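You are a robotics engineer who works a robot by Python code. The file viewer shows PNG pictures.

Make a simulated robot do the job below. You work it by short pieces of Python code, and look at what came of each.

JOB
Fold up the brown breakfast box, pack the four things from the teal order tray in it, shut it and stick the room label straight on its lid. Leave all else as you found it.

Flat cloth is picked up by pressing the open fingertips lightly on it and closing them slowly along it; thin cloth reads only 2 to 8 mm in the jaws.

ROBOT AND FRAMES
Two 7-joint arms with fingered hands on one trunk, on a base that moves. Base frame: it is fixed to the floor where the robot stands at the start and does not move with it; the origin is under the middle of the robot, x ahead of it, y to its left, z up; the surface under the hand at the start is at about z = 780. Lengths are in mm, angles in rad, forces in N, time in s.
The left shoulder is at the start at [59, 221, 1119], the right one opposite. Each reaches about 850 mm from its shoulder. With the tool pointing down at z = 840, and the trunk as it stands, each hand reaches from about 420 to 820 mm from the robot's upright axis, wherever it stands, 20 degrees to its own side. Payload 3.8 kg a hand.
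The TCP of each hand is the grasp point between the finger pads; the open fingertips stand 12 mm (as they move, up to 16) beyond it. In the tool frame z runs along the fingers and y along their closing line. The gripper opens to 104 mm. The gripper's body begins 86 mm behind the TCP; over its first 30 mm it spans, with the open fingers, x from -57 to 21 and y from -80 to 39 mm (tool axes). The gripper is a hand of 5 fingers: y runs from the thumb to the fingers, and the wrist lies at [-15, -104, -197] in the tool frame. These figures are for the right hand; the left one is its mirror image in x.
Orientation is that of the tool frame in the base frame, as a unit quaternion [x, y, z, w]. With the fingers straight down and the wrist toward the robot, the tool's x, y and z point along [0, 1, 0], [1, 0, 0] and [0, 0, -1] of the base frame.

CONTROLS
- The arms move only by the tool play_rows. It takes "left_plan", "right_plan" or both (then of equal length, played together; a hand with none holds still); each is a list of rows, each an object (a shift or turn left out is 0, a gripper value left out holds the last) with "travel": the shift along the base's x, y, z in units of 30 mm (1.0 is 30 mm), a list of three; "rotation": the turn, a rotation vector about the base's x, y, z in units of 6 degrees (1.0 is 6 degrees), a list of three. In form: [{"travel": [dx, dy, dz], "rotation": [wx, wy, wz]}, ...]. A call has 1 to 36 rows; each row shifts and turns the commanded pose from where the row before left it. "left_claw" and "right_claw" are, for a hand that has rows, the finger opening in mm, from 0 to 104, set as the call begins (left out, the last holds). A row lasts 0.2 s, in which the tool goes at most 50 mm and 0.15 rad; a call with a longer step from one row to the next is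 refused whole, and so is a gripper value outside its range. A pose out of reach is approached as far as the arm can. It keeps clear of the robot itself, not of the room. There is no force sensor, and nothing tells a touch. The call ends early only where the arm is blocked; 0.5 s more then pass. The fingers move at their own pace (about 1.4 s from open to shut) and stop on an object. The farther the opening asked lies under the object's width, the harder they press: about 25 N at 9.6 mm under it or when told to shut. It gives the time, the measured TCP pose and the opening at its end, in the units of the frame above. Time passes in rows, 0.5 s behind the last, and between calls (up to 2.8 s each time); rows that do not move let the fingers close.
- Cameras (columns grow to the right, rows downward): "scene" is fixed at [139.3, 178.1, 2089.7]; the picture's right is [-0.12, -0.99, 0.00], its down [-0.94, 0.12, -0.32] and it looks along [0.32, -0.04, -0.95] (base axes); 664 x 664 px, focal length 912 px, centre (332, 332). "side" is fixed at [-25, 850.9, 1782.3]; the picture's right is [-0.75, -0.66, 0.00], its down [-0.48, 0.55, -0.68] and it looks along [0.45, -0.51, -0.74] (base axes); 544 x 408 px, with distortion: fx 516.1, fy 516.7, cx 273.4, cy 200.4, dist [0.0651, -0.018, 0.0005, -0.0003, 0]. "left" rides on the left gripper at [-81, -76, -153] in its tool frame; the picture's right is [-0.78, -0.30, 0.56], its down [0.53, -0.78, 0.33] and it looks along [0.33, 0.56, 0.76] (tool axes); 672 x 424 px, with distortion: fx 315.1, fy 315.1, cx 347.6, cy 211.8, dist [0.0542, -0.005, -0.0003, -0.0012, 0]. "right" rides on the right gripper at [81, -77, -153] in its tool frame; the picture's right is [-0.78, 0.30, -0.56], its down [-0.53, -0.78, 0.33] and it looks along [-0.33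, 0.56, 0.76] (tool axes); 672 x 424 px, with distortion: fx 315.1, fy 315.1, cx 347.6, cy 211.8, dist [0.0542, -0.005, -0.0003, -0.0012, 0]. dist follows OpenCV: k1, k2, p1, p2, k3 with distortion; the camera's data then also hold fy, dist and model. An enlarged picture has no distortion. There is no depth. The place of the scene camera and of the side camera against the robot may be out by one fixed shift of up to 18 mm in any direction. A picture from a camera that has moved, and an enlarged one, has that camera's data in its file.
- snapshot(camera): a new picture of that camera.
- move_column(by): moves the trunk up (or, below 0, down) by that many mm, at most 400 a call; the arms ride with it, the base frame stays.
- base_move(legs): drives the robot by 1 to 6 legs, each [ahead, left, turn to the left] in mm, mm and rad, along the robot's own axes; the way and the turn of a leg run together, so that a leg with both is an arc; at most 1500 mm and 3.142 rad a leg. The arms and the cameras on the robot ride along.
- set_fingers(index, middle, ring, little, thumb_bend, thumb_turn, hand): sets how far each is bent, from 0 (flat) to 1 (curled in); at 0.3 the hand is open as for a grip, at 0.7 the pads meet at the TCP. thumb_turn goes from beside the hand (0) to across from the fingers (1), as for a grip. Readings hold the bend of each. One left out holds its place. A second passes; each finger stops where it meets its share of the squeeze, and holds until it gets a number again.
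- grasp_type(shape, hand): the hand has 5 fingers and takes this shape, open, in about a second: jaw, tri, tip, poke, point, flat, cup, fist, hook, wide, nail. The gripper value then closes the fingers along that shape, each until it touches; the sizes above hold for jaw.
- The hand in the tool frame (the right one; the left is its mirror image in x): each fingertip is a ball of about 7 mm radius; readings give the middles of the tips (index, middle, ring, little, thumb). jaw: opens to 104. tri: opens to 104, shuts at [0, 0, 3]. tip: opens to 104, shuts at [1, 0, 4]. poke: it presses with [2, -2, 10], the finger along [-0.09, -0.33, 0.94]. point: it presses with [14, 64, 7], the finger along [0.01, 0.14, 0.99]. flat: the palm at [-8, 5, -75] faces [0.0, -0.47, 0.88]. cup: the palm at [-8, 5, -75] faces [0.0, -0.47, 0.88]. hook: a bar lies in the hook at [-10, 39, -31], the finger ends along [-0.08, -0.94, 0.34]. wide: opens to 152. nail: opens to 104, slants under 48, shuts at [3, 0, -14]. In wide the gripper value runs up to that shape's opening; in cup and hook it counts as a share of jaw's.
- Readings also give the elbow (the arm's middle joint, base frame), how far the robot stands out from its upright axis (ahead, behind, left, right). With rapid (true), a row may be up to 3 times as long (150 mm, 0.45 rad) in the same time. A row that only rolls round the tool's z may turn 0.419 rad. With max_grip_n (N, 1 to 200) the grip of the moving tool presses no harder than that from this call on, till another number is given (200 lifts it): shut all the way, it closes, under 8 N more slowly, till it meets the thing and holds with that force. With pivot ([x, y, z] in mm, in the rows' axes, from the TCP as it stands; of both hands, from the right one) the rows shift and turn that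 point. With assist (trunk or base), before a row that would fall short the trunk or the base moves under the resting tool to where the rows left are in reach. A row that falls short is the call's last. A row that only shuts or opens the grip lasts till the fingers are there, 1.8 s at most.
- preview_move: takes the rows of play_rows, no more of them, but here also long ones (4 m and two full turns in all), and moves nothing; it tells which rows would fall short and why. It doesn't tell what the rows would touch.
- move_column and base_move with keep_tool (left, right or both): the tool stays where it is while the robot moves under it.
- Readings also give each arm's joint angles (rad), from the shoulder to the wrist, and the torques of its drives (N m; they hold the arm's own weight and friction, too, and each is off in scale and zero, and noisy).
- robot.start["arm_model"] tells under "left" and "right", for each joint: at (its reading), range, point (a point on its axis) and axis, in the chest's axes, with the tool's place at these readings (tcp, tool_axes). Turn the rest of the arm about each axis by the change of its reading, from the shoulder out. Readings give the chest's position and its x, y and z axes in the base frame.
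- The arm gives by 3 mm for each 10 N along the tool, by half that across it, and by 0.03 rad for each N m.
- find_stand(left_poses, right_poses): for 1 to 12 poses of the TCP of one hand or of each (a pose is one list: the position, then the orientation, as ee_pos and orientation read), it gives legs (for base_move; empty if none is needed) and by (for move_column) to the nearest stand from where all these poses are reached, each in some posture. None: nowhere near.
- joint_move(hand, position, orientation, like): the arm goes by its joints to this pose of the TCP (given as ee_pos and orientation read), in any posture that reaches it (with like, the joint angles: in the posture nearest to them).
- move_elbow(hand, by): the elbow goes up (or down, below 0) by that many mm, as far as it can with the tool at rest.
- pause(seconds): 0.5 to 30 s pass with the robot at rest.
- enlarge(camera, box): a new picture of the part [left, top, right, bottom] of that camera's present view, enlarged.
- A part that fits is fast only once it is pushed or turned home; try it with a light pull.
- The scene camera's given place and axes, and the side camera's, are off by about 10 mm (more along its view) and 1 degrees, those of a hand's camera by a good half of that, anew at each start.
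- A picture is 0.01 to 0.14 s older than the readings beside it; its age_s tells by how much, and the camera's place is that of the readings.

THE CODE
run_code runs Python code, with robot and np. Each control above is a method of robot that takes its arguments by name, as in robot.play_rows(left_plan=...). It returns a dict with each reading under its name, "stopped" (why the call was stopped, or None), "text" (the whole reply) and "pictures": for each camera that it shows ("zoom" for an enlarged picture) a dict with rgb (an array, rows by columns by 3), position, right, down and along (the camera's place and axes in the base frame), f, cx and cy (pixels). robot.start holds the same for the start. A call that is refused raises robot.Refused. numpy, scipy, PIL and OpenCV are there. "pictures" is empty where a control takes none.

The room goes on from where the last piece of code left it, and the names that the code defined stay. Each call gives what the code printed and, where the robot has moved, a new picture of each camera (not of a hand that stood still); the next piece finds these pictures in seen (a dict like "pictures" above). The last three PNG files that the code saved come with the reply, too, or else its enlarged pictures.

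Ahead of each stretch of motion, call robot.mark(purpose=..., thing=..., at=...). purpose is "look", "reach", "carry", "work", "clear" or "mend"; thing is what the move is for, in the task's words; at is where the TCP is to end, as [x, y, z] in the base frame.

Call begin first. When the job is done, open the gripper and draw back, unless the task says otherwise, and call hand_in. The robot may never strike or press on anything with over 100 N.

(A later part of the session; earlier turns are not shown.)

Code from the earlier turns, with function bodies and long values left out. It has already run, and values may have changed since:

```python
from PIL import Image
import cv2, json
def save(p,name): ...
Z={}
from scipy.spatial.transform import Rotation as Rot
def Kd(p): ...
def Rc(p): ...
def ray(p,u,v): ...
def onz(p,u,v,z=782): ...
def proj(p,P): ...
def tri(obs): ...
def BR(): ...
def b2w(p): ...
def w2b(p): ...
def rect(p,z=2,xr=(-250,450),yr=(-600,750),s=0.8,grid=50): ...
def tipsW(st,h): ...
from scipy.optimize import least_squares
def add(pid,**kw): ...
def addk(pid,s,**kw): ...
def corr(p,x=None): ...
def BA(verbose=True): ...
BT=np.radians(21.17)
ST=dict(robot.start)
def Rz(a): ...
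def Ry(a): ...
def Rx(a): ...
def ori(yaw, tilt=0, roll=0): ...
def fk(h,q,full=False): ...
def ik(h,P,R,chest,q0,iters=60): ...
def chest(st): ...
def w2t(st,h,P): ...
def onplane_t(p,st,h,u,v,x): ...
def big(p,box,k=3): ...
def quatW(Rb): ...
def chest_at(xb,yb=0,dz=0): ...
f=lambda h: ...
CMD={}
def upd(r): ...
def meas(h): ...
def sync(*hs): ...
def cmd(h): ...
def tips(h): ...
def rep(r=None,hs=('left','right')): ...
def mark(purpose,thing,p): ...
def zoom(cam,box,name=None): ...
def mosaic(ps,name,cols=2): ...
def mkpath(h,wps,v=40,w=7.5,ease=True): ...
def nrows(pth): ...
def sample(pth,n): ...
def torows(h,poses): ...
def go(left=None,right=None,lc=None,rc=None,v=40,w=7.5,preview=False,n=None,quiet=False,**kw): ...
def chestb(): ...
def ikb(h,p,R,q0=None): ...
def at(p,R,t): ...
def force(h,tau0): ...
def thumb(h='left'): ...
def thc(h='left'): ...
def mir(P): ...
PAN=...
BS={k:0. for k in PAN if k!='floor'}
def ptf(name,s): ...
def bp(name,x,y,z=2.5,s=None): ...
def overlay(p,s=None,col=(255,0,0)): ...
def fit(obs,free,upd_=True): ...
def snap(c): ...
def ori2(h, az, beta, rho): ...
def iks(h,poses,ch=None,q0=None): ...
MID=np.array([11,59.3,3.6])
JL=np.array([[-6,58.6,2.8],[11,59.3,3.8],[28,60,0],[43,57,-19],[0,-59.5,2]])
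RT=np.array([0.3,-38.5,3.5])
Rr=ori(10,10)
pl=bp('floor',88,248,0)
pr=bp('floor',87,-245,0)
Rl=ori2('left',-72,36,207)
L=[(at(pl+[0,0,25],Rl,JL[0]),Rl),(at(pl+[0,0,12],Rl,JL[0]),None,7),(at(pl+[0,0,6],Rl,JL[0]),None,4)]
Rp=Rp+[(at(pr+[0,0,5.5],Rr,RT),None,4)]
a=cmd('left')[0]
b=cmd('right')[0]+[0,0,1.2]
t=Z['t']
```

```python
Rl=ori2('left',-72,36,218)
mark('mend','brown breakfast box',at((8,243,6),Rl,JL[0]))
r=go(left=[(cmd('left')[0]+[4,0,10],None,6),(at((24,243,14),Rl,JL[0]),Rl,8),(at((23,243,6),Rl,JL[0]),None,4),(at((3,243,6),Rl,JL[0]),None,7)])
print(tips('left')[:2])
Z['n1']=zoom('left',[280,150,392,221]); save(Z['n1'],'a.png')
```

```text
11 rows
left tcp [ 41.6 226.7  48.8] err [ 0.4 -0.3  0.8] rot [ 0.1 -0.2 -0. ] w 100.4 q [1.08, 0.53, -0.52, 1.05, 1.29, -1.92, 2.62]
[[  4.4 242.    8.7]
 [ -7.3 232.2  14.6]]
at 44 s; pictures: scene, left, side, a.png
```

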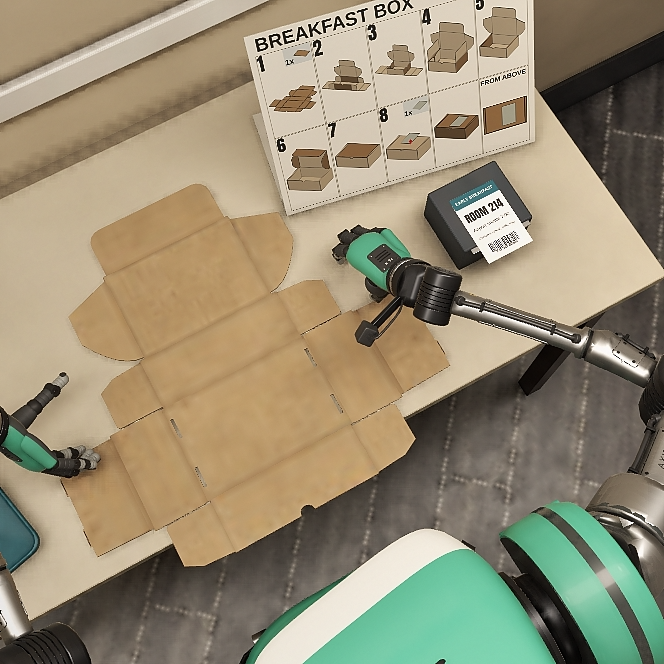

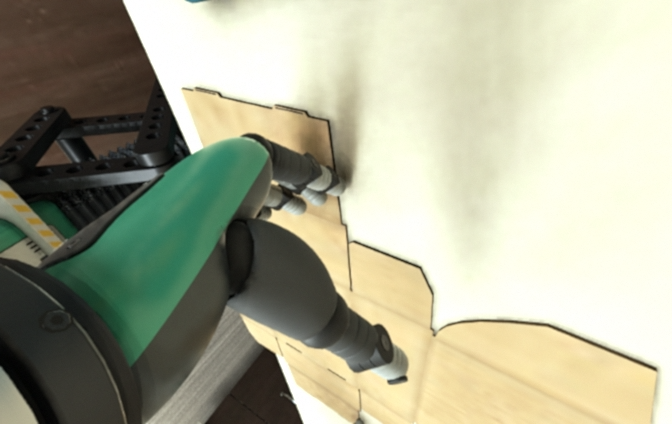

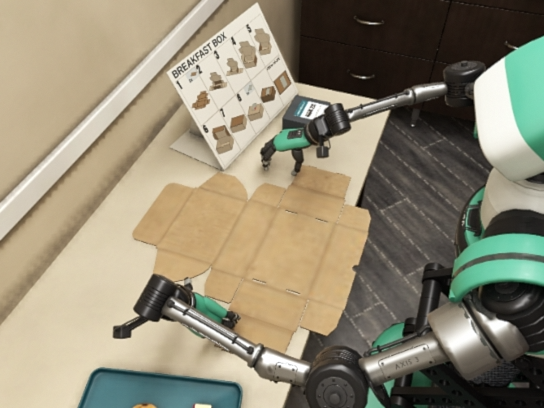

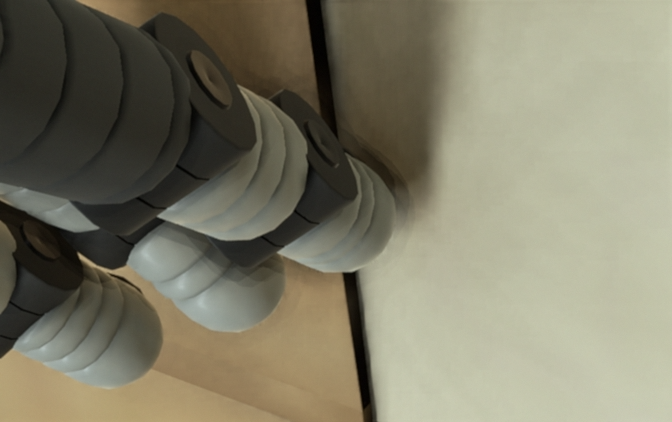

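```python
def bmove(legs,**kw):
    def basepose():
        x,y,hd=ST['robot x, y, heading']; return np.array([x,y,0.]),Rot.from_euler('z',hd).as_matrix()
    p0,r0=basepose(); r=upd(robot.base_move(legs=legs,**kw)); p1,r1=basepose()
    keep={'both':['left','right'],None:[]}.get(kw.get('keep_tool'),[kw.get('keep_tool')])
    for h in CMD:
        if h not in keep: CMD[h]=(p1+r1@r0.T@(CMD[h][0]-p0),r1@r0.T@CMD[h][1])
    print('base',w2b(p1)[:2],round(np.degrees(ST['robot x, y, heading'][2]-BT),1)); rep(r); return r
mark('work','brown breakfast box',cmd('right')[0]+[-60,0,0])
r=bmove([[-60,0,0]])
BS.update(x=-132,yaw=0,F=0)
Z['t']=zoom('scene',[60,200,500,640]); Image.fromarray(overlay(Z['t'])).save('a.png')
```

```text
base [-604.9    0.4] 0.1
left tcp [-20.2 227.4  48.9] err [-0.5  5.   0.9] rot [ 0.1 -0.   0.4] w 101.3 q [1.08, 0.53, -0.52, 1.04, 1.29, -1.92, 2.62]
right tcp [ -20.3 -240.2   21.1] err [0.9 6.1 4.3] rot [0.1 0.2 0.4] w 60.2 q [0.97, 1.1, -1.06, 1.85, 0.68, -0.8, 0.76]
at 46 s; pictures: scene, right, left, side, a.png
```

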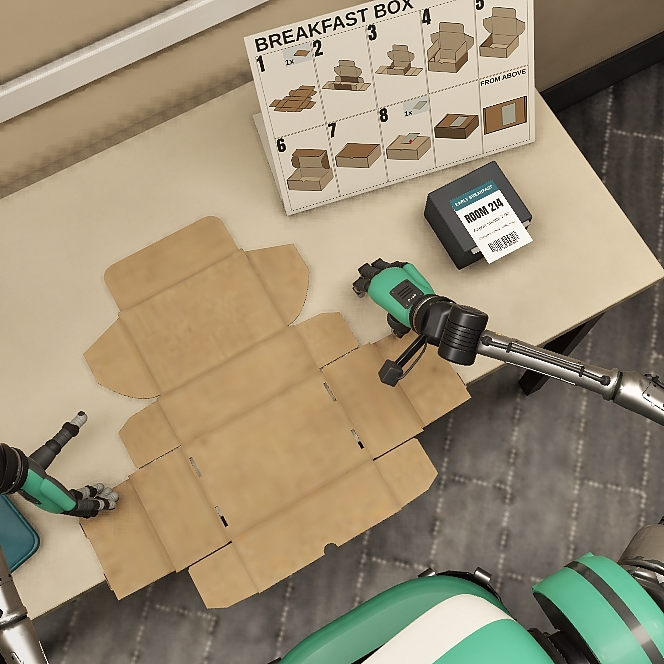

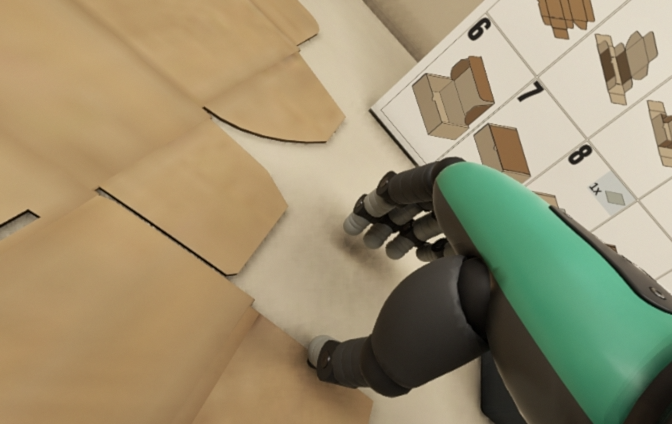

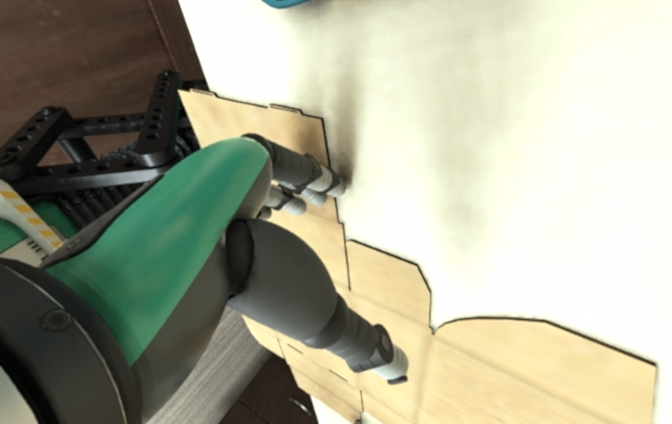

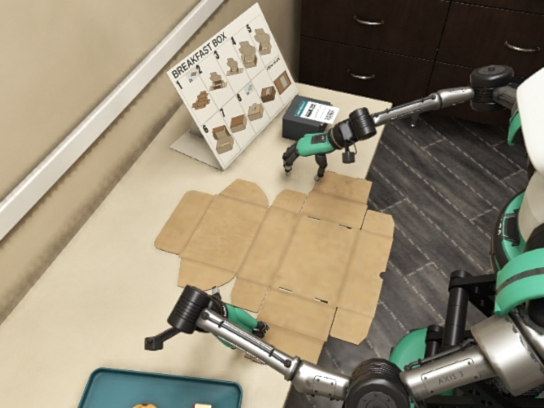

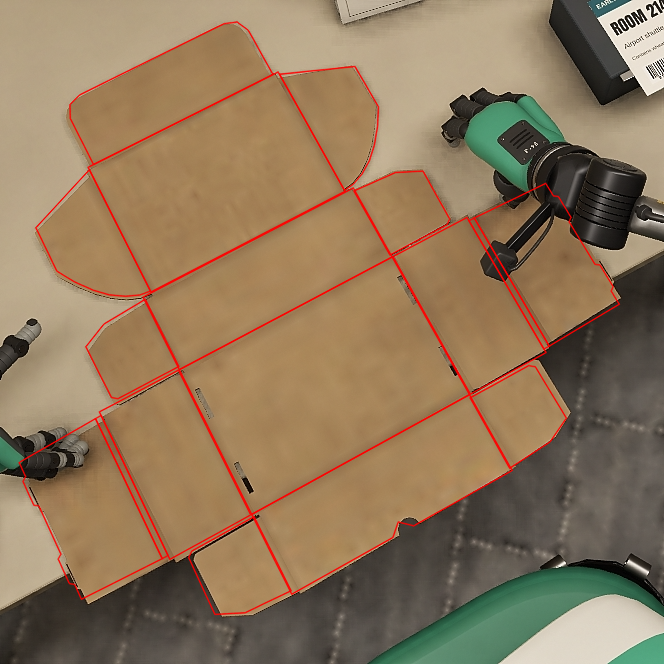

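```python
def setcmd(h,err):
    p,R=meas(h); CMD[h]=(b2w(p-np.array(err)),BR()@R)
setcmd('left',(0.3,-0.2,0.9)); setcmd('right',(0.5,0,3.6))
t=Z['t']
fit([(t,88,603,'IL',-71,289),(t,36,232,'wL',276,180.5),(t,620,298,'IR',-71,-289),(t,221,615,'eFL',-142,187),(t,423,170,'eBR',142,-187),(t,354,66,'wR',276,-180.5),(t,570,412,'eFR',-142,-187),(t,87,350,'eBL',142,187)],['x','y','yaw'])
EDGE=-174.5
def rock(a,th=-66,y=-40,press=0):
    Rr=ori(0,a+1.5); loc=np.array([BS['x']+th-EDGE,0,9.8-press]); p=Ry(-a)@loc+[EDGE,y,0]; return at(p,Rr,RT),Rr
Rl=ori2('left',-82,10,183)
pk,Rk=rock(16)
Rp=[(cmd('right')[0]+[3,0,20],None,8),(pk+[50,-70,55],ori(3,14)),(pk+[0,0,24],Rk,25),(pk+[0,0,9],None,7),(pk,None,2.5)]
L=[(cmd('left')[0]+[6,0,14],None,8),(at((45,225,38),Rl,MID),Rl),(at((58,208,20),Rl,MID),None,10)]
iks('right',[(pk,Rk)]); iks('left',[(L[-1][0],Rl),(L[-1][0]+[0,-115,0],Rl)])
mark('work','brown breakfast box',pk)
r=go(left=L,right=Rp)
print(tips('right')[[0,4]],tips('left')[:3],ST['right_joint torques'])
```

```text
{'x': -133.4, 'y': -4.4, 'yaw': 0.9} res [0.4 0.4 1.  0.8 1.2 1.5 1.4 1. ]
[-165.5  -40.3   17.5] [0.42, 0.51, -0.96, 2.26, -0.32, -1.47, 1.05] 0.0 0.0 elbow [-461.5 -341.2   85.4] wrist [-324.4  -55.3  174.3]
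[ 72.9 203.4  78.4] [1.38, 0.36, -0.66, 0.36, 1.49, -1.55, 1.56] 0.0 0.0 elbow [-280.6  311.8  262.4] wrist [ 39.  376.4 216.2]
[72.9 88.4 78.4] [1.28, 0.33, -0.82, 0.71, 1.58, -1.39, 1.86] 0.0 0.0 elbow [-287.6  300.7  232.1] wrist [ 39.  261.4 216.2]
18 rows
left tcp [ 73.9 202.6  77.1] err [ 1.  -0.8 -1.3] rot [-0.2  0.2 -0.3] w 102.6 q [1.36, 0.33, -0.46, 0.36, 1.3, -1.58, 1.55]
right tcp [-165.1  -40.8   23.6] err [ 0.5 -0.5  6.1] rot [ 0.   0.4 -0.1] w 59.7 q [0.83, 0.67, -1.31, 2.27, -0.12, -1.56, 1.37]
[[-129.1  -34.7   30.3]
 [-200.   -41.2    9. ]] [[ 75.6 208.1  22.6]
 [ 58.8 207.1  19.3]
 [ 42.3 209.1  19.9]] [10.32, 0.45, 4.24, 2.54, -0.48, 0.09, 0.04]
at 50 s; pictures: scene, right, left, side
```

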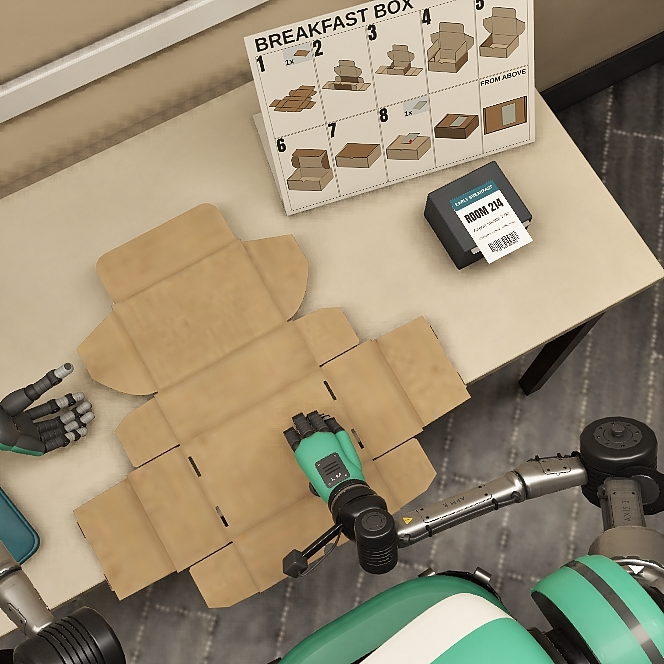

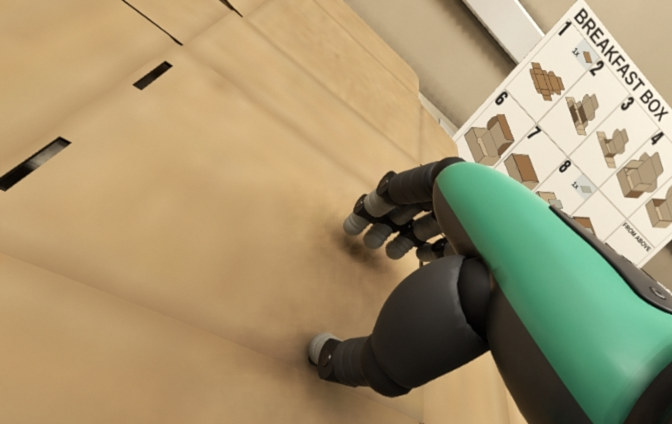

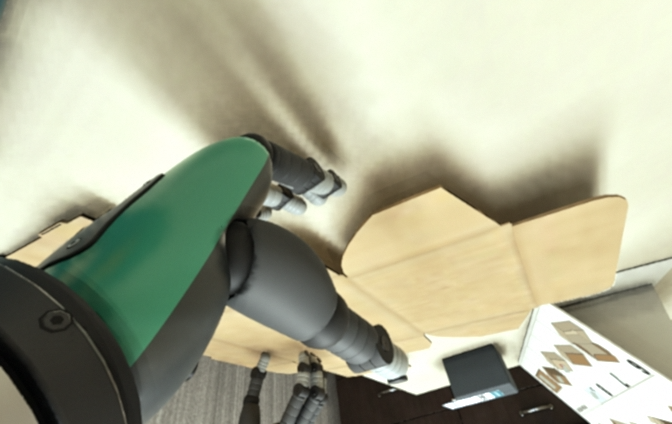

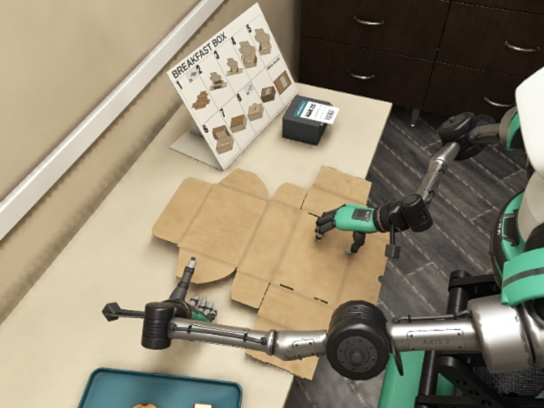

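```python
sc=dict(seen['scene'],cam='scene'); sd=dict(seen['side'],cam='side'); lf=dict(seen['left'],cam='left')
ob=[(sc,78,346,'wL',276,180.5),(sc,294,235,'wR',276,-180.5),(sc,424,316,'IR',71,-289),(sc,470,397,'IR',-71,-289),(sc,73,510,'IL',71,289),(sc,118,599,'IL',-71,289),(sc,208,607,'eFL',-142,187),(sc,437,474,'eFR',-142,-187),(sc,116,431,'eBL',142,187),(sc,341,307,'eBR',142,-187),(sc,112,305,'lid',309,108),(sc,243,240,'lid',309,-108),
(lf,441,187,'wL',276,180.5),(lf,373,215,'wL',225,180.5),(lf,511,223,'lid',309,108),(lf,343,274,'lid',162,108),(sd,176,276,'wL',276,180.5),(sd,239,168,'wR',276,-180.5),(sd,231,298,'eBL',142,187),(sd,319,166,'IR',71,-289),(sd,309,379,'IL',-71,289)]
fit(ob,['x','y','yaw','z','pitch','B','lid','F'])
print(bp('eBL',142,187,0),bp('wL',225,180,0),bp('lid',162,108,0),bp('lid',200,108,0),bp('tuck',385,0,0))
mosaic([overlay(sd),overlay(lf)],'a')
```

```text
{'x': -133.5, 'y': -4.9, 'yaw': 1.0, 'z': 4.3, 'pitch': 4.0, 'B': 11.5, 'lid': -10.8, 'F': -4.4} res [2.6 0.7 3.  2.6 2.2 1.1 0.6 0.7 2.1 0.9 0.7 3.5 1.6 0.7 1.3 5.7 2.3 3.1 1.  7.1 2.8]
[  3.1 184.4  26.8] [ 85.  178.8  37. ] [ 23.5 105.7  31.9] [ 61.3 106.4  35. ] [247.5   1.5  50.1]
at 50 s; pictures: a.png
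```

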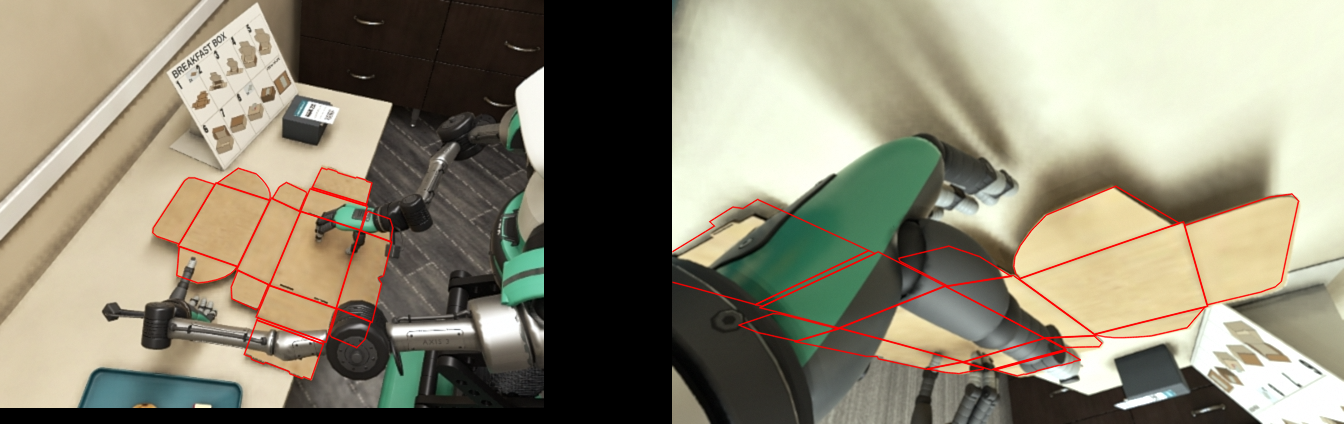

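```python
LOG=[]
_upd=upd
def upd(r):
    _upd(r)
    if 'left_joint torques' in r: LOG.append({k:r[k] for k in r if k not in('pictures','text')})
    return r
XC=BS['x']+78+1.0
M60=np.array([11,37,3.8])
def backarc(th,r=135,y=135,tip=M60,brel=-12,az=-86,lag=0):
    t=np.radians(th); p=np.array([XC+r*np.cos(t)+8.5*np.sin(t),y,1.5+r*np.sin(t)-8.5*np.cos(t)])
    R=Ry(-(th-lag))@ori2('left',az,brel,180); return at(p,R,tip),R
Rl=ori2('left',-78,8,180)
seq=[(at((76,150,16),Rl,MID),Rl),backarc(16,y=145,tip=MID,brel=4,az=-79,lag=6),backarc(30,y=135,brel=-6,az=-80,lag=6),backarc(50,brel=-10,az=-82,lag=6),backarc(75,brel=-10,lag=6),backarc(100,brel=-10,lag=6),backarc(120,brel=-10,lag=10)]
iks('left',seq)
```

```text
[ 87.7 147.7  75.2] [1.25, 0.37, -0.65, 0.64, 1.5, -1.4, 1.75] 0.0 0.0 elbow [-293.   313.   227.5] wrist [ 35.5 321.5 206.2]
[ 78.  146.6  90.9] [1.1, 0.47, -0.59, 0.9, 1.58, -1.28, 1.68] 0.0 0.0 elbow [-321.6  342.5  197.3] wrist [  7.4 329.8 198.3]
[ 60.5 144.4  98.8] [0.91, 0.43, -0.34, 0.99, 1.63, -1.24, 1.36] 0.0 0.0 elbow [-348.9  335.7  156.4] wrist [-19.7 345.9 154.2]
[ 20.7 146.6 131.8] [0.71, 0.41, -0.15, 1.23, 1.68, -1.22, 1.06] 0.0 0.0 elbow [-386.5  336.3  122.4] wrist [-58.9 354.9 150.3]
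[-41.1 145.9 152.1] [0.48, 0.39, 0.0, 1.52, 1.73, -1.19, 0.69] 0.0 0.0 elbow [-439.1  334.    90.3] wrist [-115.9  356.8  148.9]
[-106.   145.9  143.7] [0.27, 0.28, 0.15, 1.67, 1.86, -1.22, 0.18] 0.0 0.0 elbow [-494.7  307.6   62.9] wrist [-172.4  356.8  109.1]
[-151.8  145.9  120.1] [0.15, 0.22, 0.2, 1.69, 1.98, -1.3, -0.21] 0.0 0.0 elbow [-528.5  291.4   53.9] wrist [-206.1  356.8   68.6]
at 50 s; pictures: none, as the robot has not moved
```

```python
mark('work','brown breakfast box',seq[2][0])
go(left=[(at((70,190,16),Rl,MID),Rl,12),(seq[0][0],Rl,12)],quiet=True)
Rr=ori(0,-0.5); ph=at((BS['x']-64,-38,5.8),Rr,RT)
r=go(left=[(seq[1][0],seq[1][1],6),(seq[2][0],seq[2][1],8)],right=[rock(8,press=1)+(40,3),(ph,Rr,40,4)],lc=60)
print(tips('right')[[0,4]],tips('left')[:3],ST['right_joint torques'],ST['left_fingertips'])
BS.update(pitch=0,z=0,B=28,lid=0,F=0,y=-4.4,yaw=0.9)
sc=dict(seen['scene'],cam='scene')
```

```text
8 rows
left tcp [ 59.  143.9 100.7] err [-1.5 -0.5  1.9] rot [ 0.2 -0.  -0.1] w 60.9 q [0.88, 0.38, -0.25, 1.0, 1.54, -1.28, 1.36]
right tcp [-156.7  -40.4   17.5] err [ 2.4 -2.1  8.5] rot [-0.  -0.5 -0.1] w 60.0 q [0.9, 0.61, -1.16, 2.14, 0.3, -1.61, 1.24]
[[-120.6  -34.9   13.3]
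 [-194.4  -40.7   13.9]] [[ 80.  137.7  70.4]
 [ 65.3 135.3  63. ]
 [ 50.  133.9  54.7]] [10.92, 0.47, 3.69, 2.18, 0.16, 0.49, 0.03] [[-5.7, 36.8, 3.6], [10.9, 37.5, 3.1], [28.3, 38.7, 1.3], [43.0, 39.6, -11.4], [0.5, -39.1, 2.7]]
at 55 s; pictures: scene, right, left, side
```

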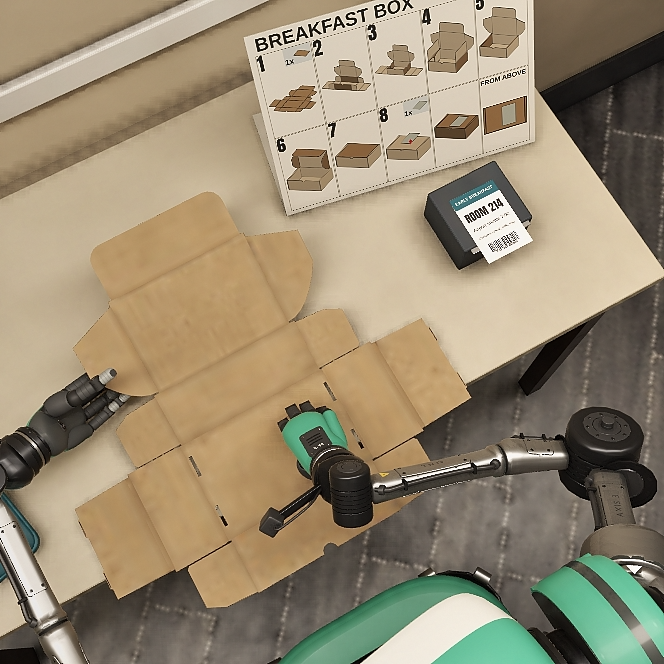

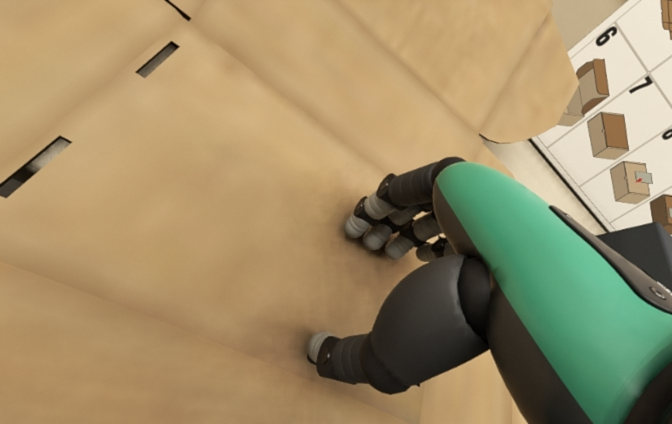

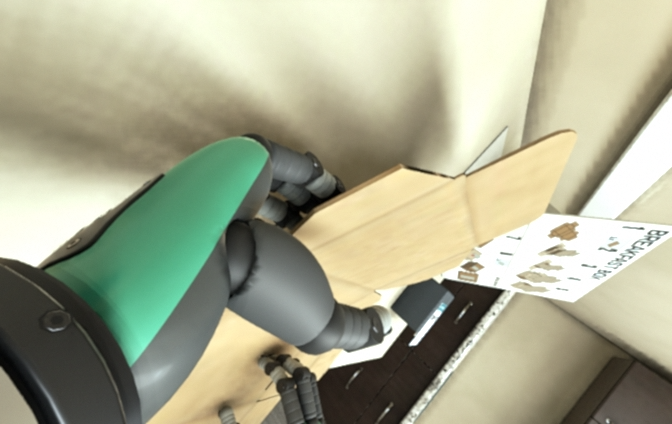

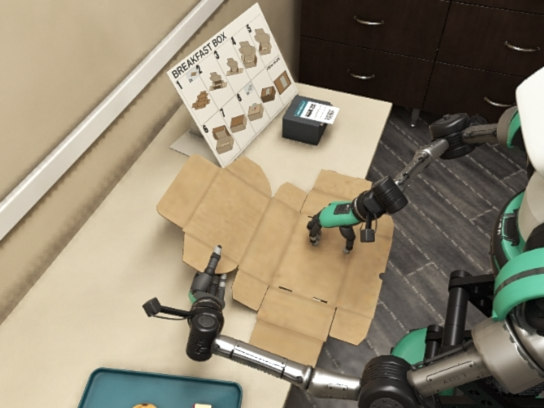

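```python
sd=dict(seen['side'],cam='side'); lf=dict(seen['left'],cam='left'); rt=dict(seen['right'],cam='right')
Z['t']=zoom('scene',[60,180,500,620]); Z['d']=zoom('side',[150,150,400,390])
def autofit(pics,free,panels=None,win=6,iters=3,show=True):
    """snap model outline edges to image gradients"""
    free_edges={'F':[(1,2),(4,5)],'tuck':[(0,1),(3,4),(6,7)]}
    for s in 'LR':
        free_edges['eF'+s]=[(2,3),(3,4),(4,5)]; free_edges['eB'+s]=[(2,3),(3,4),(4,5)]; free_edges['w'+s]=[(3,4),(4,5),(5,6),(6,7),(7,8)]
        free_edges['I'+s]=[(0,1),(5,6),(10,11)]
    pts_=[]
    for n,es in free_edges.items():
        if panels and n not in panels: continue
        P=np.array(PAN[n][3],float)
        for i,j in es:
            L=np.linalg.norm(P[j]-P[i]); k=max(1,int(L/14))
            for t in (np.arange(k)+.5)/k: pts_.append((n,P[i]+t*(P[j]-P[i]),(P[j]-P[i])/L))
    def model(s):
        T={n:ptf(n,s) for n in {p[0] for p in pts_}}
        A=np.array([T[n][0]@[p[0],p[1],1.5]+T[n][1] for n,p,d in pts_]); D=np.array([T[n][0]@[d[0],d[1],0] for n,p,d in pts_]); return b2w(A),D@BR().T
    qs=[corr(p) for p in pics]; G=[]
    for p in pics:
        im=cv2.GaussianBlur(np.asarray(p['rgb']).astype('float32'),(0,0),0.8); G.append((im[...,0]-im[...,2])/(im.sum(2)/3+30))
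    from scipy.ndimage import map_coordinates as mc
    for it in range(iters):
        A,D=model(BS); tg=[]
        for q,g in zip(qs,G):
            uv=proj(q,A); t=proj(q,A+D)-uv; t/=np.linalg.norm(t,axis=1,keepdims=True)+1e-9; nn=np.stack([-t[:,1],t[:,0]],1)
            sc_=q['f']/np.linalg.norm(A-q['position'],axis=1); w=np.maximum(win*sc_/(1+it*0.5),2.5)
            ss=np.linspace(-1,1,41)[None,:]*w[:,None]; S=uv[:,None,:]+ss[...,None]*nn[:,None,:]
            f=lambda o:mc(g,[S[...,1]+o*nn[:,1:2],S[...,0]+o*nn[:,0:1]],order=1,mode='nearest')
            a,b=f(1.8),f(-1.8); gr=np.abs(a-b)*(np.maximum(a,b)>0.33); k=gr.argmax(1); ok=(gr.max(1)>0.07)&(uv[:,0]>3)&(uv[:,1]>3)&(uv[:,0]<g.shape[1]-3)&(uv[:,1]<g.shape[0]-3)&(k>0)&(k<40)
            tg.append((S[np.arange(len(k)),k],nn,ok,sc_))
        x0=np.array([BS[k] for k in free],float)
        def res(x):
            s=dict(BS); s.update(zip(free,x)); A,_=model(s)
            return np.concatenate([(((proj(q,A)-T)*nn).sum(1)/sc_)[ok] for q,(T,nn,ok,sc_) in zip(qs,tg)]+[(x-x0)*0.05])
        so=least_squares(res,x0,loss='cauchy',f_scale=1.2); BS.update(zip(free,map(float,so.x)))
    print({k:round(BS[k],1) for k in free},'n',[int(t[2].sum()) for t in tg],'med',round(float(np.median(np.abs(so.fun))),2))
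fit([(sc,73,349,'wL',276,180.5),(sc,297,230,'wR',276,-180.5),(sd,184,153,'tuck',385,-95),(sd,156,208,'tuck',385,95),(sd,244,158,'wR',276,-180.5),(sd,183,259,'wL',276,180.5),(sd,232,296,'eBL',142,187),(sc,116,431,'eBL',142,187),(lf,401,165,'wL',276,180.5),(lf,466,176,'lid',309,108)],['B','lid','wL'])
autofit([Z['t'],Z['d']],['x','y','yaw','z','pitch','B','lid','wL','F'])
mosaic([overlay(Z['t']),overlay(Z['d'])],'a')
```

```text
{'B': 28.3, 'lid': -1.1, 'wL': 12.3} res [ 1.4  2.7 22.   1.2  6.7  3.5  5.5  2.   0.6  4.3]
{'x': -134.4, 'y': -3.9, 'yaw': 0.9, 'z': 4.5, 'pitch': 4.3, 'B': 15.7, 'lid': 8.9, 'wL': 7.2, 'F': 9.3} n [106, 91] med 0.4
at 55 s; pictures: a.png
```

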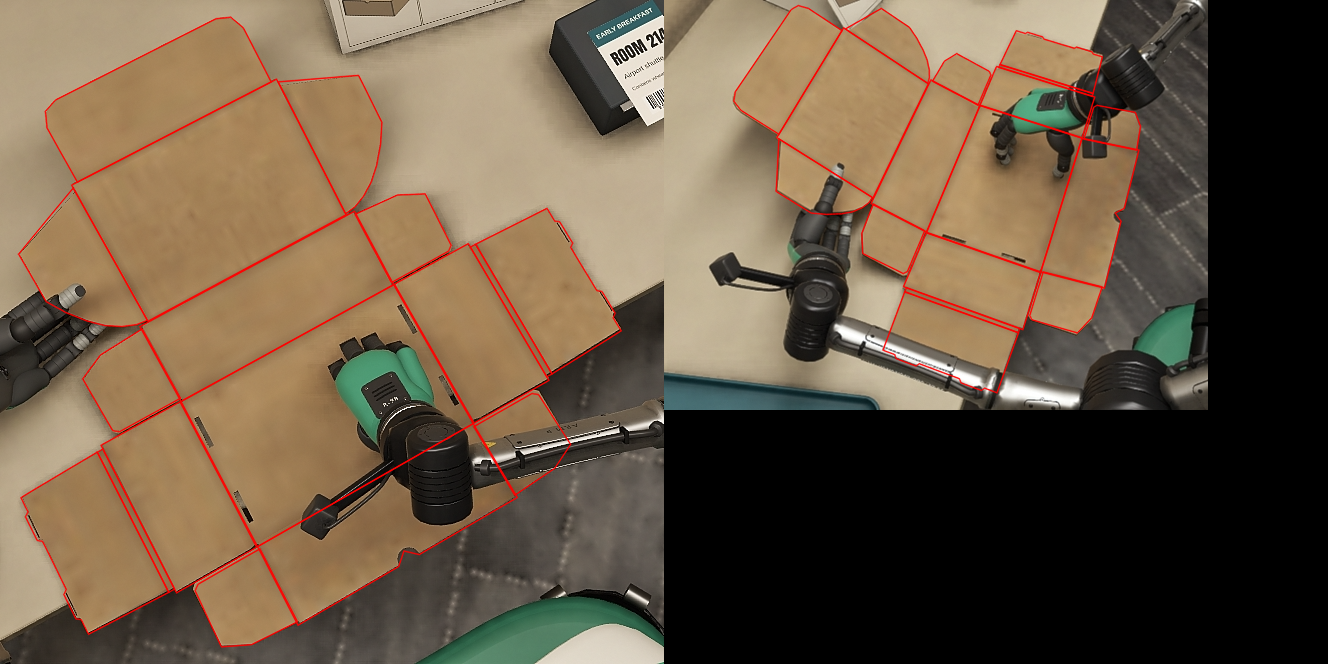

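```python
CMD['right']=(CMD['right'][0]+[0,0,4.5],CMD['right'][1])
Rr=ori(0,-1.5); ph=at((BS['x']-63,-38,6.5),Rr,RT)
A=[backarc(42,r=140,y=122,brel=-9,az=-81,lag=6),backarc(58,r=145,y=116,brel=-10,az=-86,lag=6),backarc(72,r=145,y=115,brel=-10,az=-92,lag=6),backarc(86,r=145,y=115,brel=-10,az=-97,lag=6),backarc(100,r=145,y=115,brel=-10,az=-100,lag=6)]
iks('left',A[-2:])
mark('work','brown breakfast box',A[-1][0])
go(right=[(ph,Rr,2)]); print(tips('right')[[0,4]],ST['right_joint torques'])
r=go(left=A,v=16,w=6)
print(tips('right')[[0,4]],tips('left')[:3],ST['right_joint torques'])
BS.update(pitch=0,z=0,B=92,lid=8,F=0)
Z['t']=zoom('scene',[60,180,500,620]); Z['d']=zoom('side',[150,130,400,390])
mosaic([overlay(Z['t']),overlay(Z['d'])],'a')
```

```text
[-69.1 123.8 163.7] [0.45, 0.47, -0.06, 1.69, 1.67, -1.14, 0.6] 0.0 0.0 elbow [-451.1  355.3   97. ] wrist [-134.8  336.4  186.5]
[-107.9  123.1  155.8] [0.28, 0.44, 0.03, 1.84, 1.68, -1.09, 0.35] 0.0 0.0 elbow [-493.7  349.2   80.8] wrist [-178.   334.9  173.1]
4 rows
right tcp [-157.   -38.9   14.9] err [ 1.8 -0.6  5.9] rot [ 0.1 -1.3  0. ] w 59.9 q [0.89, 0.61, -1.16, 2.13, 0.31, -1.6, 1.23]
[[-119.9  -32.8   11.2]
 [-194.7  -39.3   11.4]] [8.22, 0.24, 2.0, 1.06, 0.63, 0.29, -0.01]
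14 rows
left tcp [-109.4  121.7  156.9] err [-1.5 -1.4  1.1] rot [ 0.1 -0.2  0.1] w 60.5 q [0.27, 0.41, 0.05, 1.85, 1.66, -1.12, 0.35]
[[-120.4  -33.    11.6]
 [-195.2  -39.3   12.1]] [[-74.1 111.  163.4]
 [-72.6 112.8 146.6]
 [-71.5 119.7 130.8]] [8.16, 1.08, 2.24, 0.97, 0.63, 0.05, 0.02]
at 60 s; pictures: scene, left, side, a.png
```

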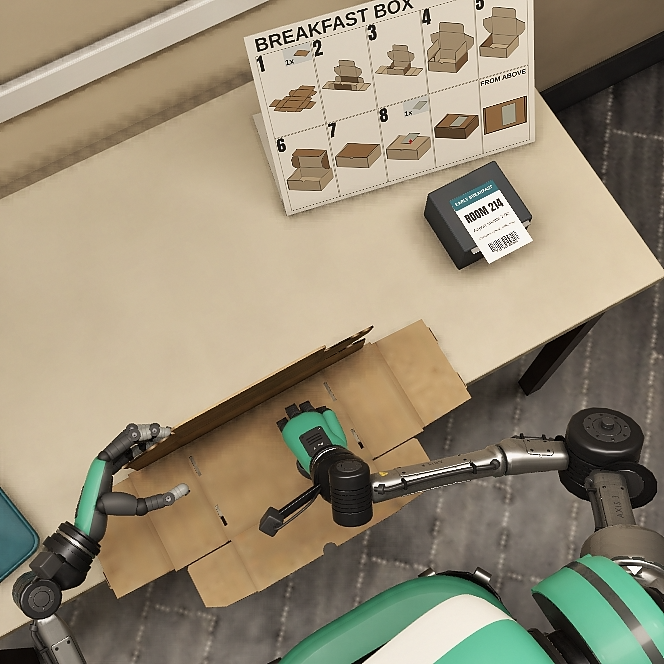

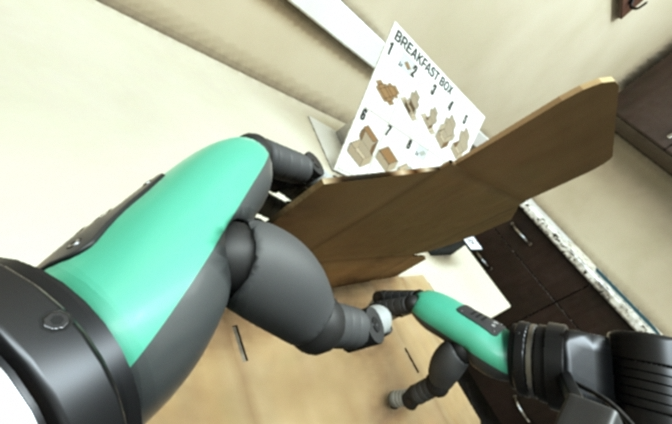

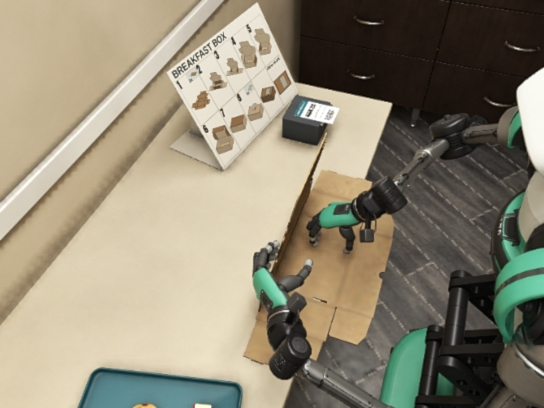

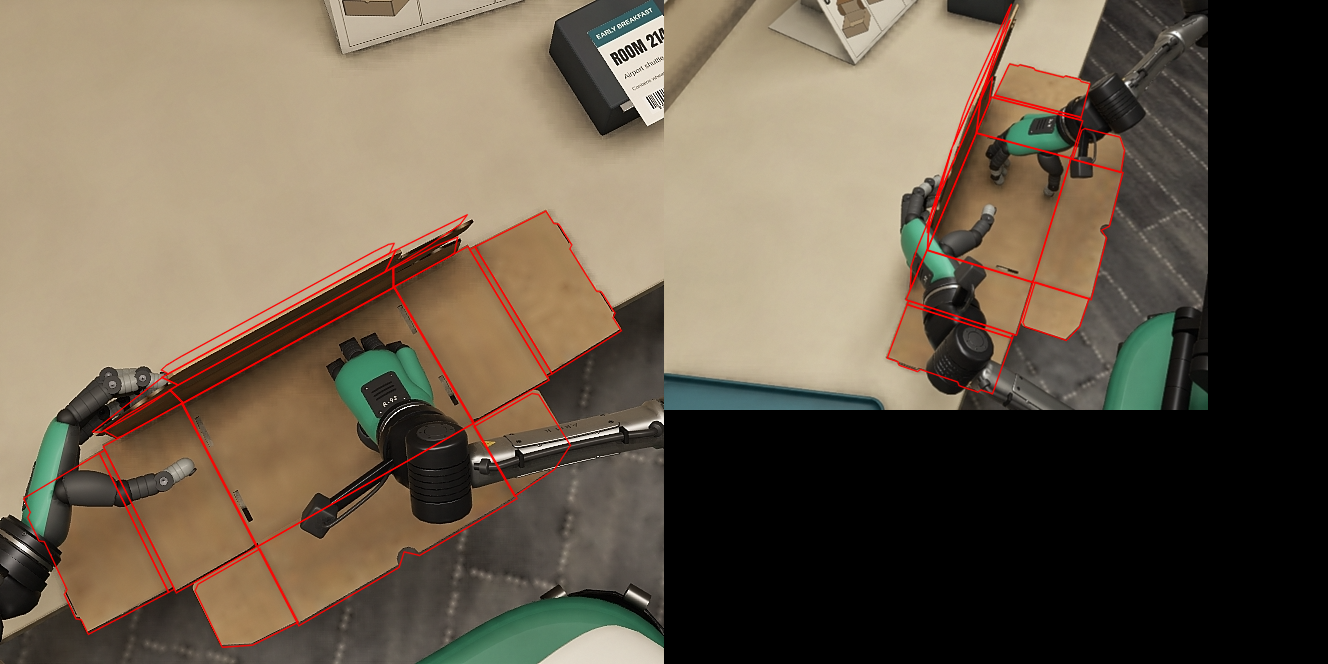

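```python
fit([(Z['t'],473,222,'wR',276,-180.5),(Z['t'],459,240,'eBR',142,-187),(Z['t'],402,252,'tuck',383,-92),(Z['t'],177,374,'tuck',383,92)],['B','lid'])
A=[backarc(113,r=145,y=115,brel=-10,az=-102,lag=10)]
mark('work','brown breakfast box',A[-1][0])
go(left=A,v=12,w=5,quiet=True)
Z['t1']=zoom('scene',[160,280,420,540]); Z['d1x']=zoom('side',[220,110,400,340])
pb=backarc(76,r=145,y=125,brel=-10,az=-100,lag=-12)
r=go(left=[pb],v=25)
Z['t']=zoom('scene',[60,180,500,620]); Z['d']=zoom('side',[150,110,400,370])
BS.update(B=88,lid=0,wL=0)
mosaic([Z['t1'],overlay(Z['t']),Z['d1x'],overlay(Z['d'])],'a')
```

```text
{'B': 95.8, 'lid': 5.5} res [1.6 0.5 9.9 0.4]
5 rows
left tcp [-46.7 130.9 156.6] err [-0.1 -2.2  2.6] rot [0.1 0.2 0.1] w 60.4 q [0.51, 0.42, -0.04, 1.59, 1.64, -1.17, 0.41]
at 63 s; pictures: scene, left, side, a.png
```

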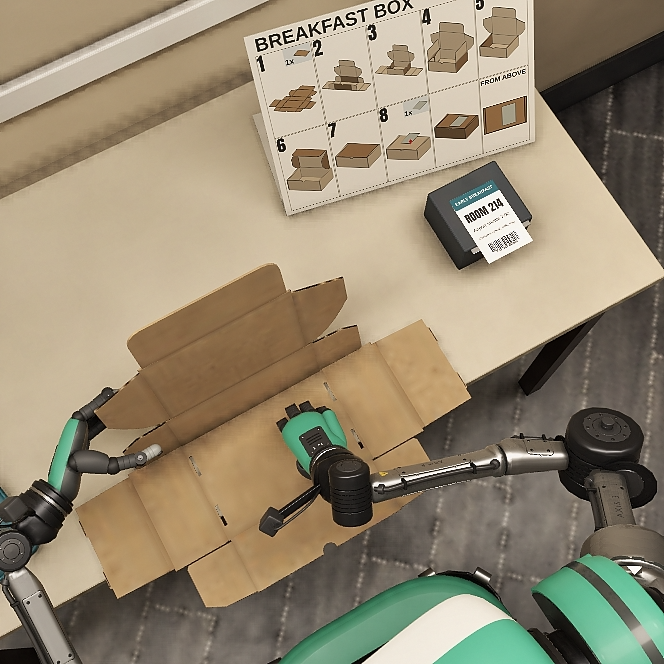

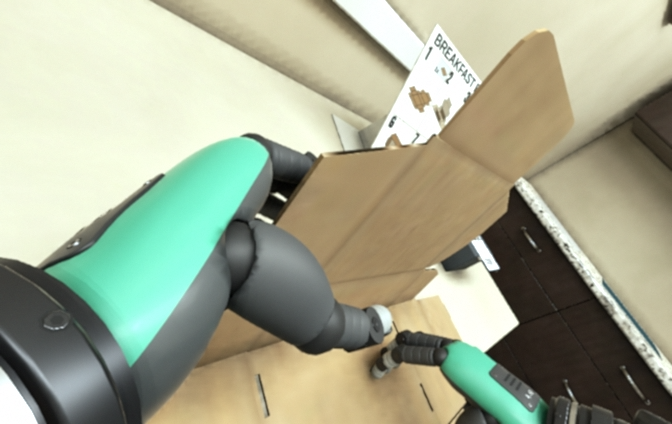

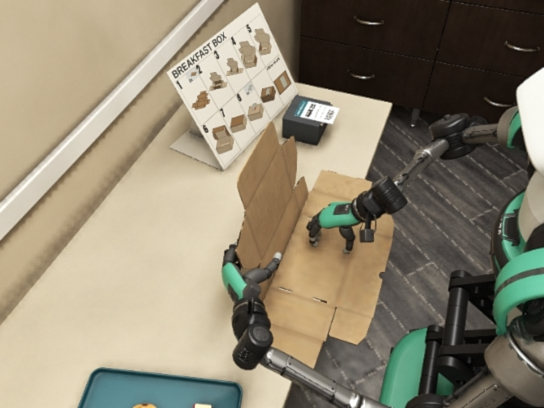

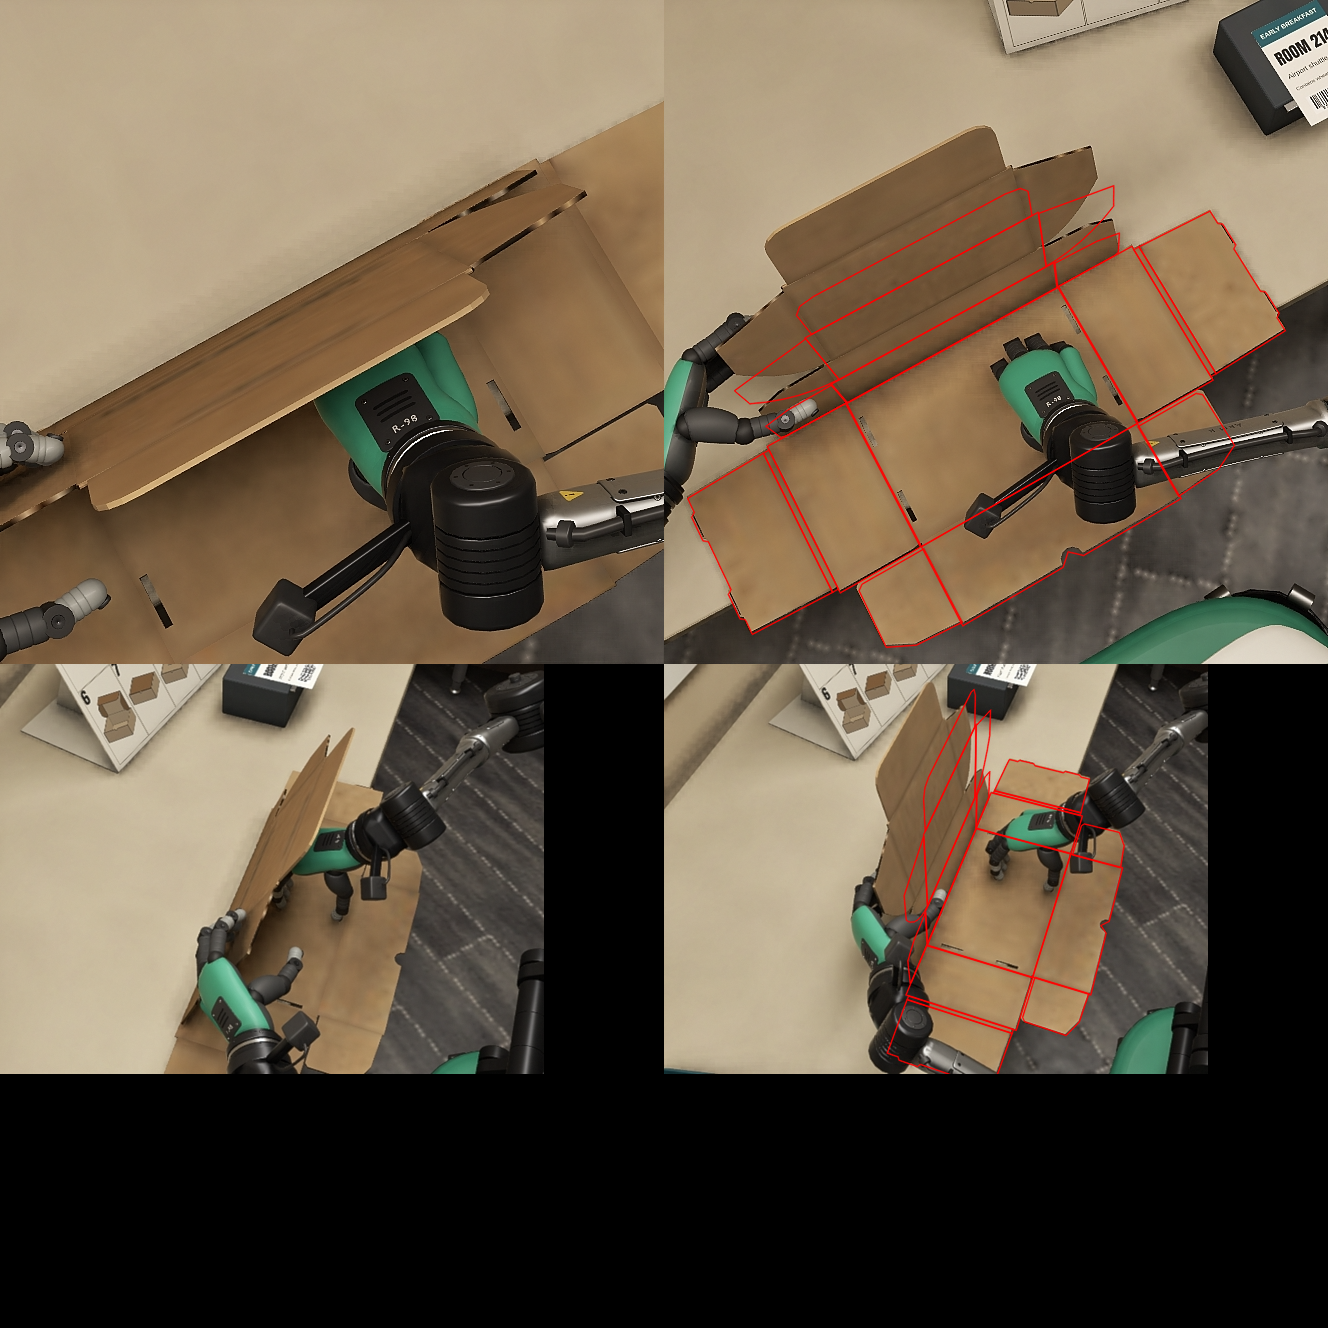

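```python
t=Z['t1']; d=Z['d1x']; BS.update(B=107,lid=8)
fit([(t,586,193,'wR',276,-180.5),(t,537,172,'eBR',142,-187),(t,471,271,'lid',309,-108),(t,80,487,'lid',309,108),(d,328,736-664,'wR',276,-180.5)],['B','lid'])
t=Z['t']; d=Z['d']; BS.update(B=75,lid=0)
fit([(t,1090-664,147,'wR',276,-180.5),(t,1112-664,220,'eBR',142,-187),(t,1011-664,166,'lid',309,-108),(t,716-664,348,'wL',276,180.5),(t,783-664,287,'lid',309,108)],['B','lid'])
autofit([Z['t'],Z['d']],['B','lid','tuck','wL','wR'],panels=['tuck','wL','wR','eBR','eBL'],win=4)
R_,t_=ptf('lid',BS); print('finger centres behind lid mid-plane',((tips('left')[:3]-t_)@R_))
```

```text
{'B': 108.6, 'lid': 4.6} res [2.1 1.6 0.3 2.4 1.4]
{'B': 74.8, 'lid': 1.4} res [1.2 0.9 1.1 1.6 2.9]
{'B': 74.4, 'lid': 2.4, 'tuck': -2.4, 'wL': 0.2, 'wR': 1.7} n [49, 41] med 0.52
finger centres behind lid mid-plane [[243.3 121.8  -6.7]
 [225.9 124.   -8.9]
 [210.3 131.7 -13. ]]
at 63 s; pictures: none, as the robot has not moved
```

```python
pb=backarc(58,r=145,y=128,brel=-10,az=-94,lag=-14)
mark('clear','brown breakfast box',pb[0])
r=go(left=[pb],v=20)
Z['t']=zoom('scene',[60,180,500,620]); Z['d']=zoom('side',[150,110,400,370])
for B0 in (62,68,74):
    BS.update(B=B0,lid=0,tuck=0,wL=0,wR=0); autofit([Z['t'],Z['d']],['B','lid'],panels=['tuck','wL','wR','eBR','eBL'],win=10)
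mosaic([overlay(Z['t']),overlay(Z['d'])],'a')
```

```text
4 rows
left tcp [ -2.5 135.3 145. ] err [-1.6 -2.   2.9] rot [ 0.1 -0.2 -0.2] w 60.3 q [0.68, 0.38, -0.1, 1.31, 1.66, -1.23, 0.57]
{'B': 64.4, 'lid': -1.0} n [56, 49] med 1.05
{'B': 64.3, 'lid': -1.0} n [56, 49] med 1.03
{'B': 62.7, 'lid': 15.8} n [23, 18] med 1.51
at 64 s; pictures: scene, left, side, a.png
```

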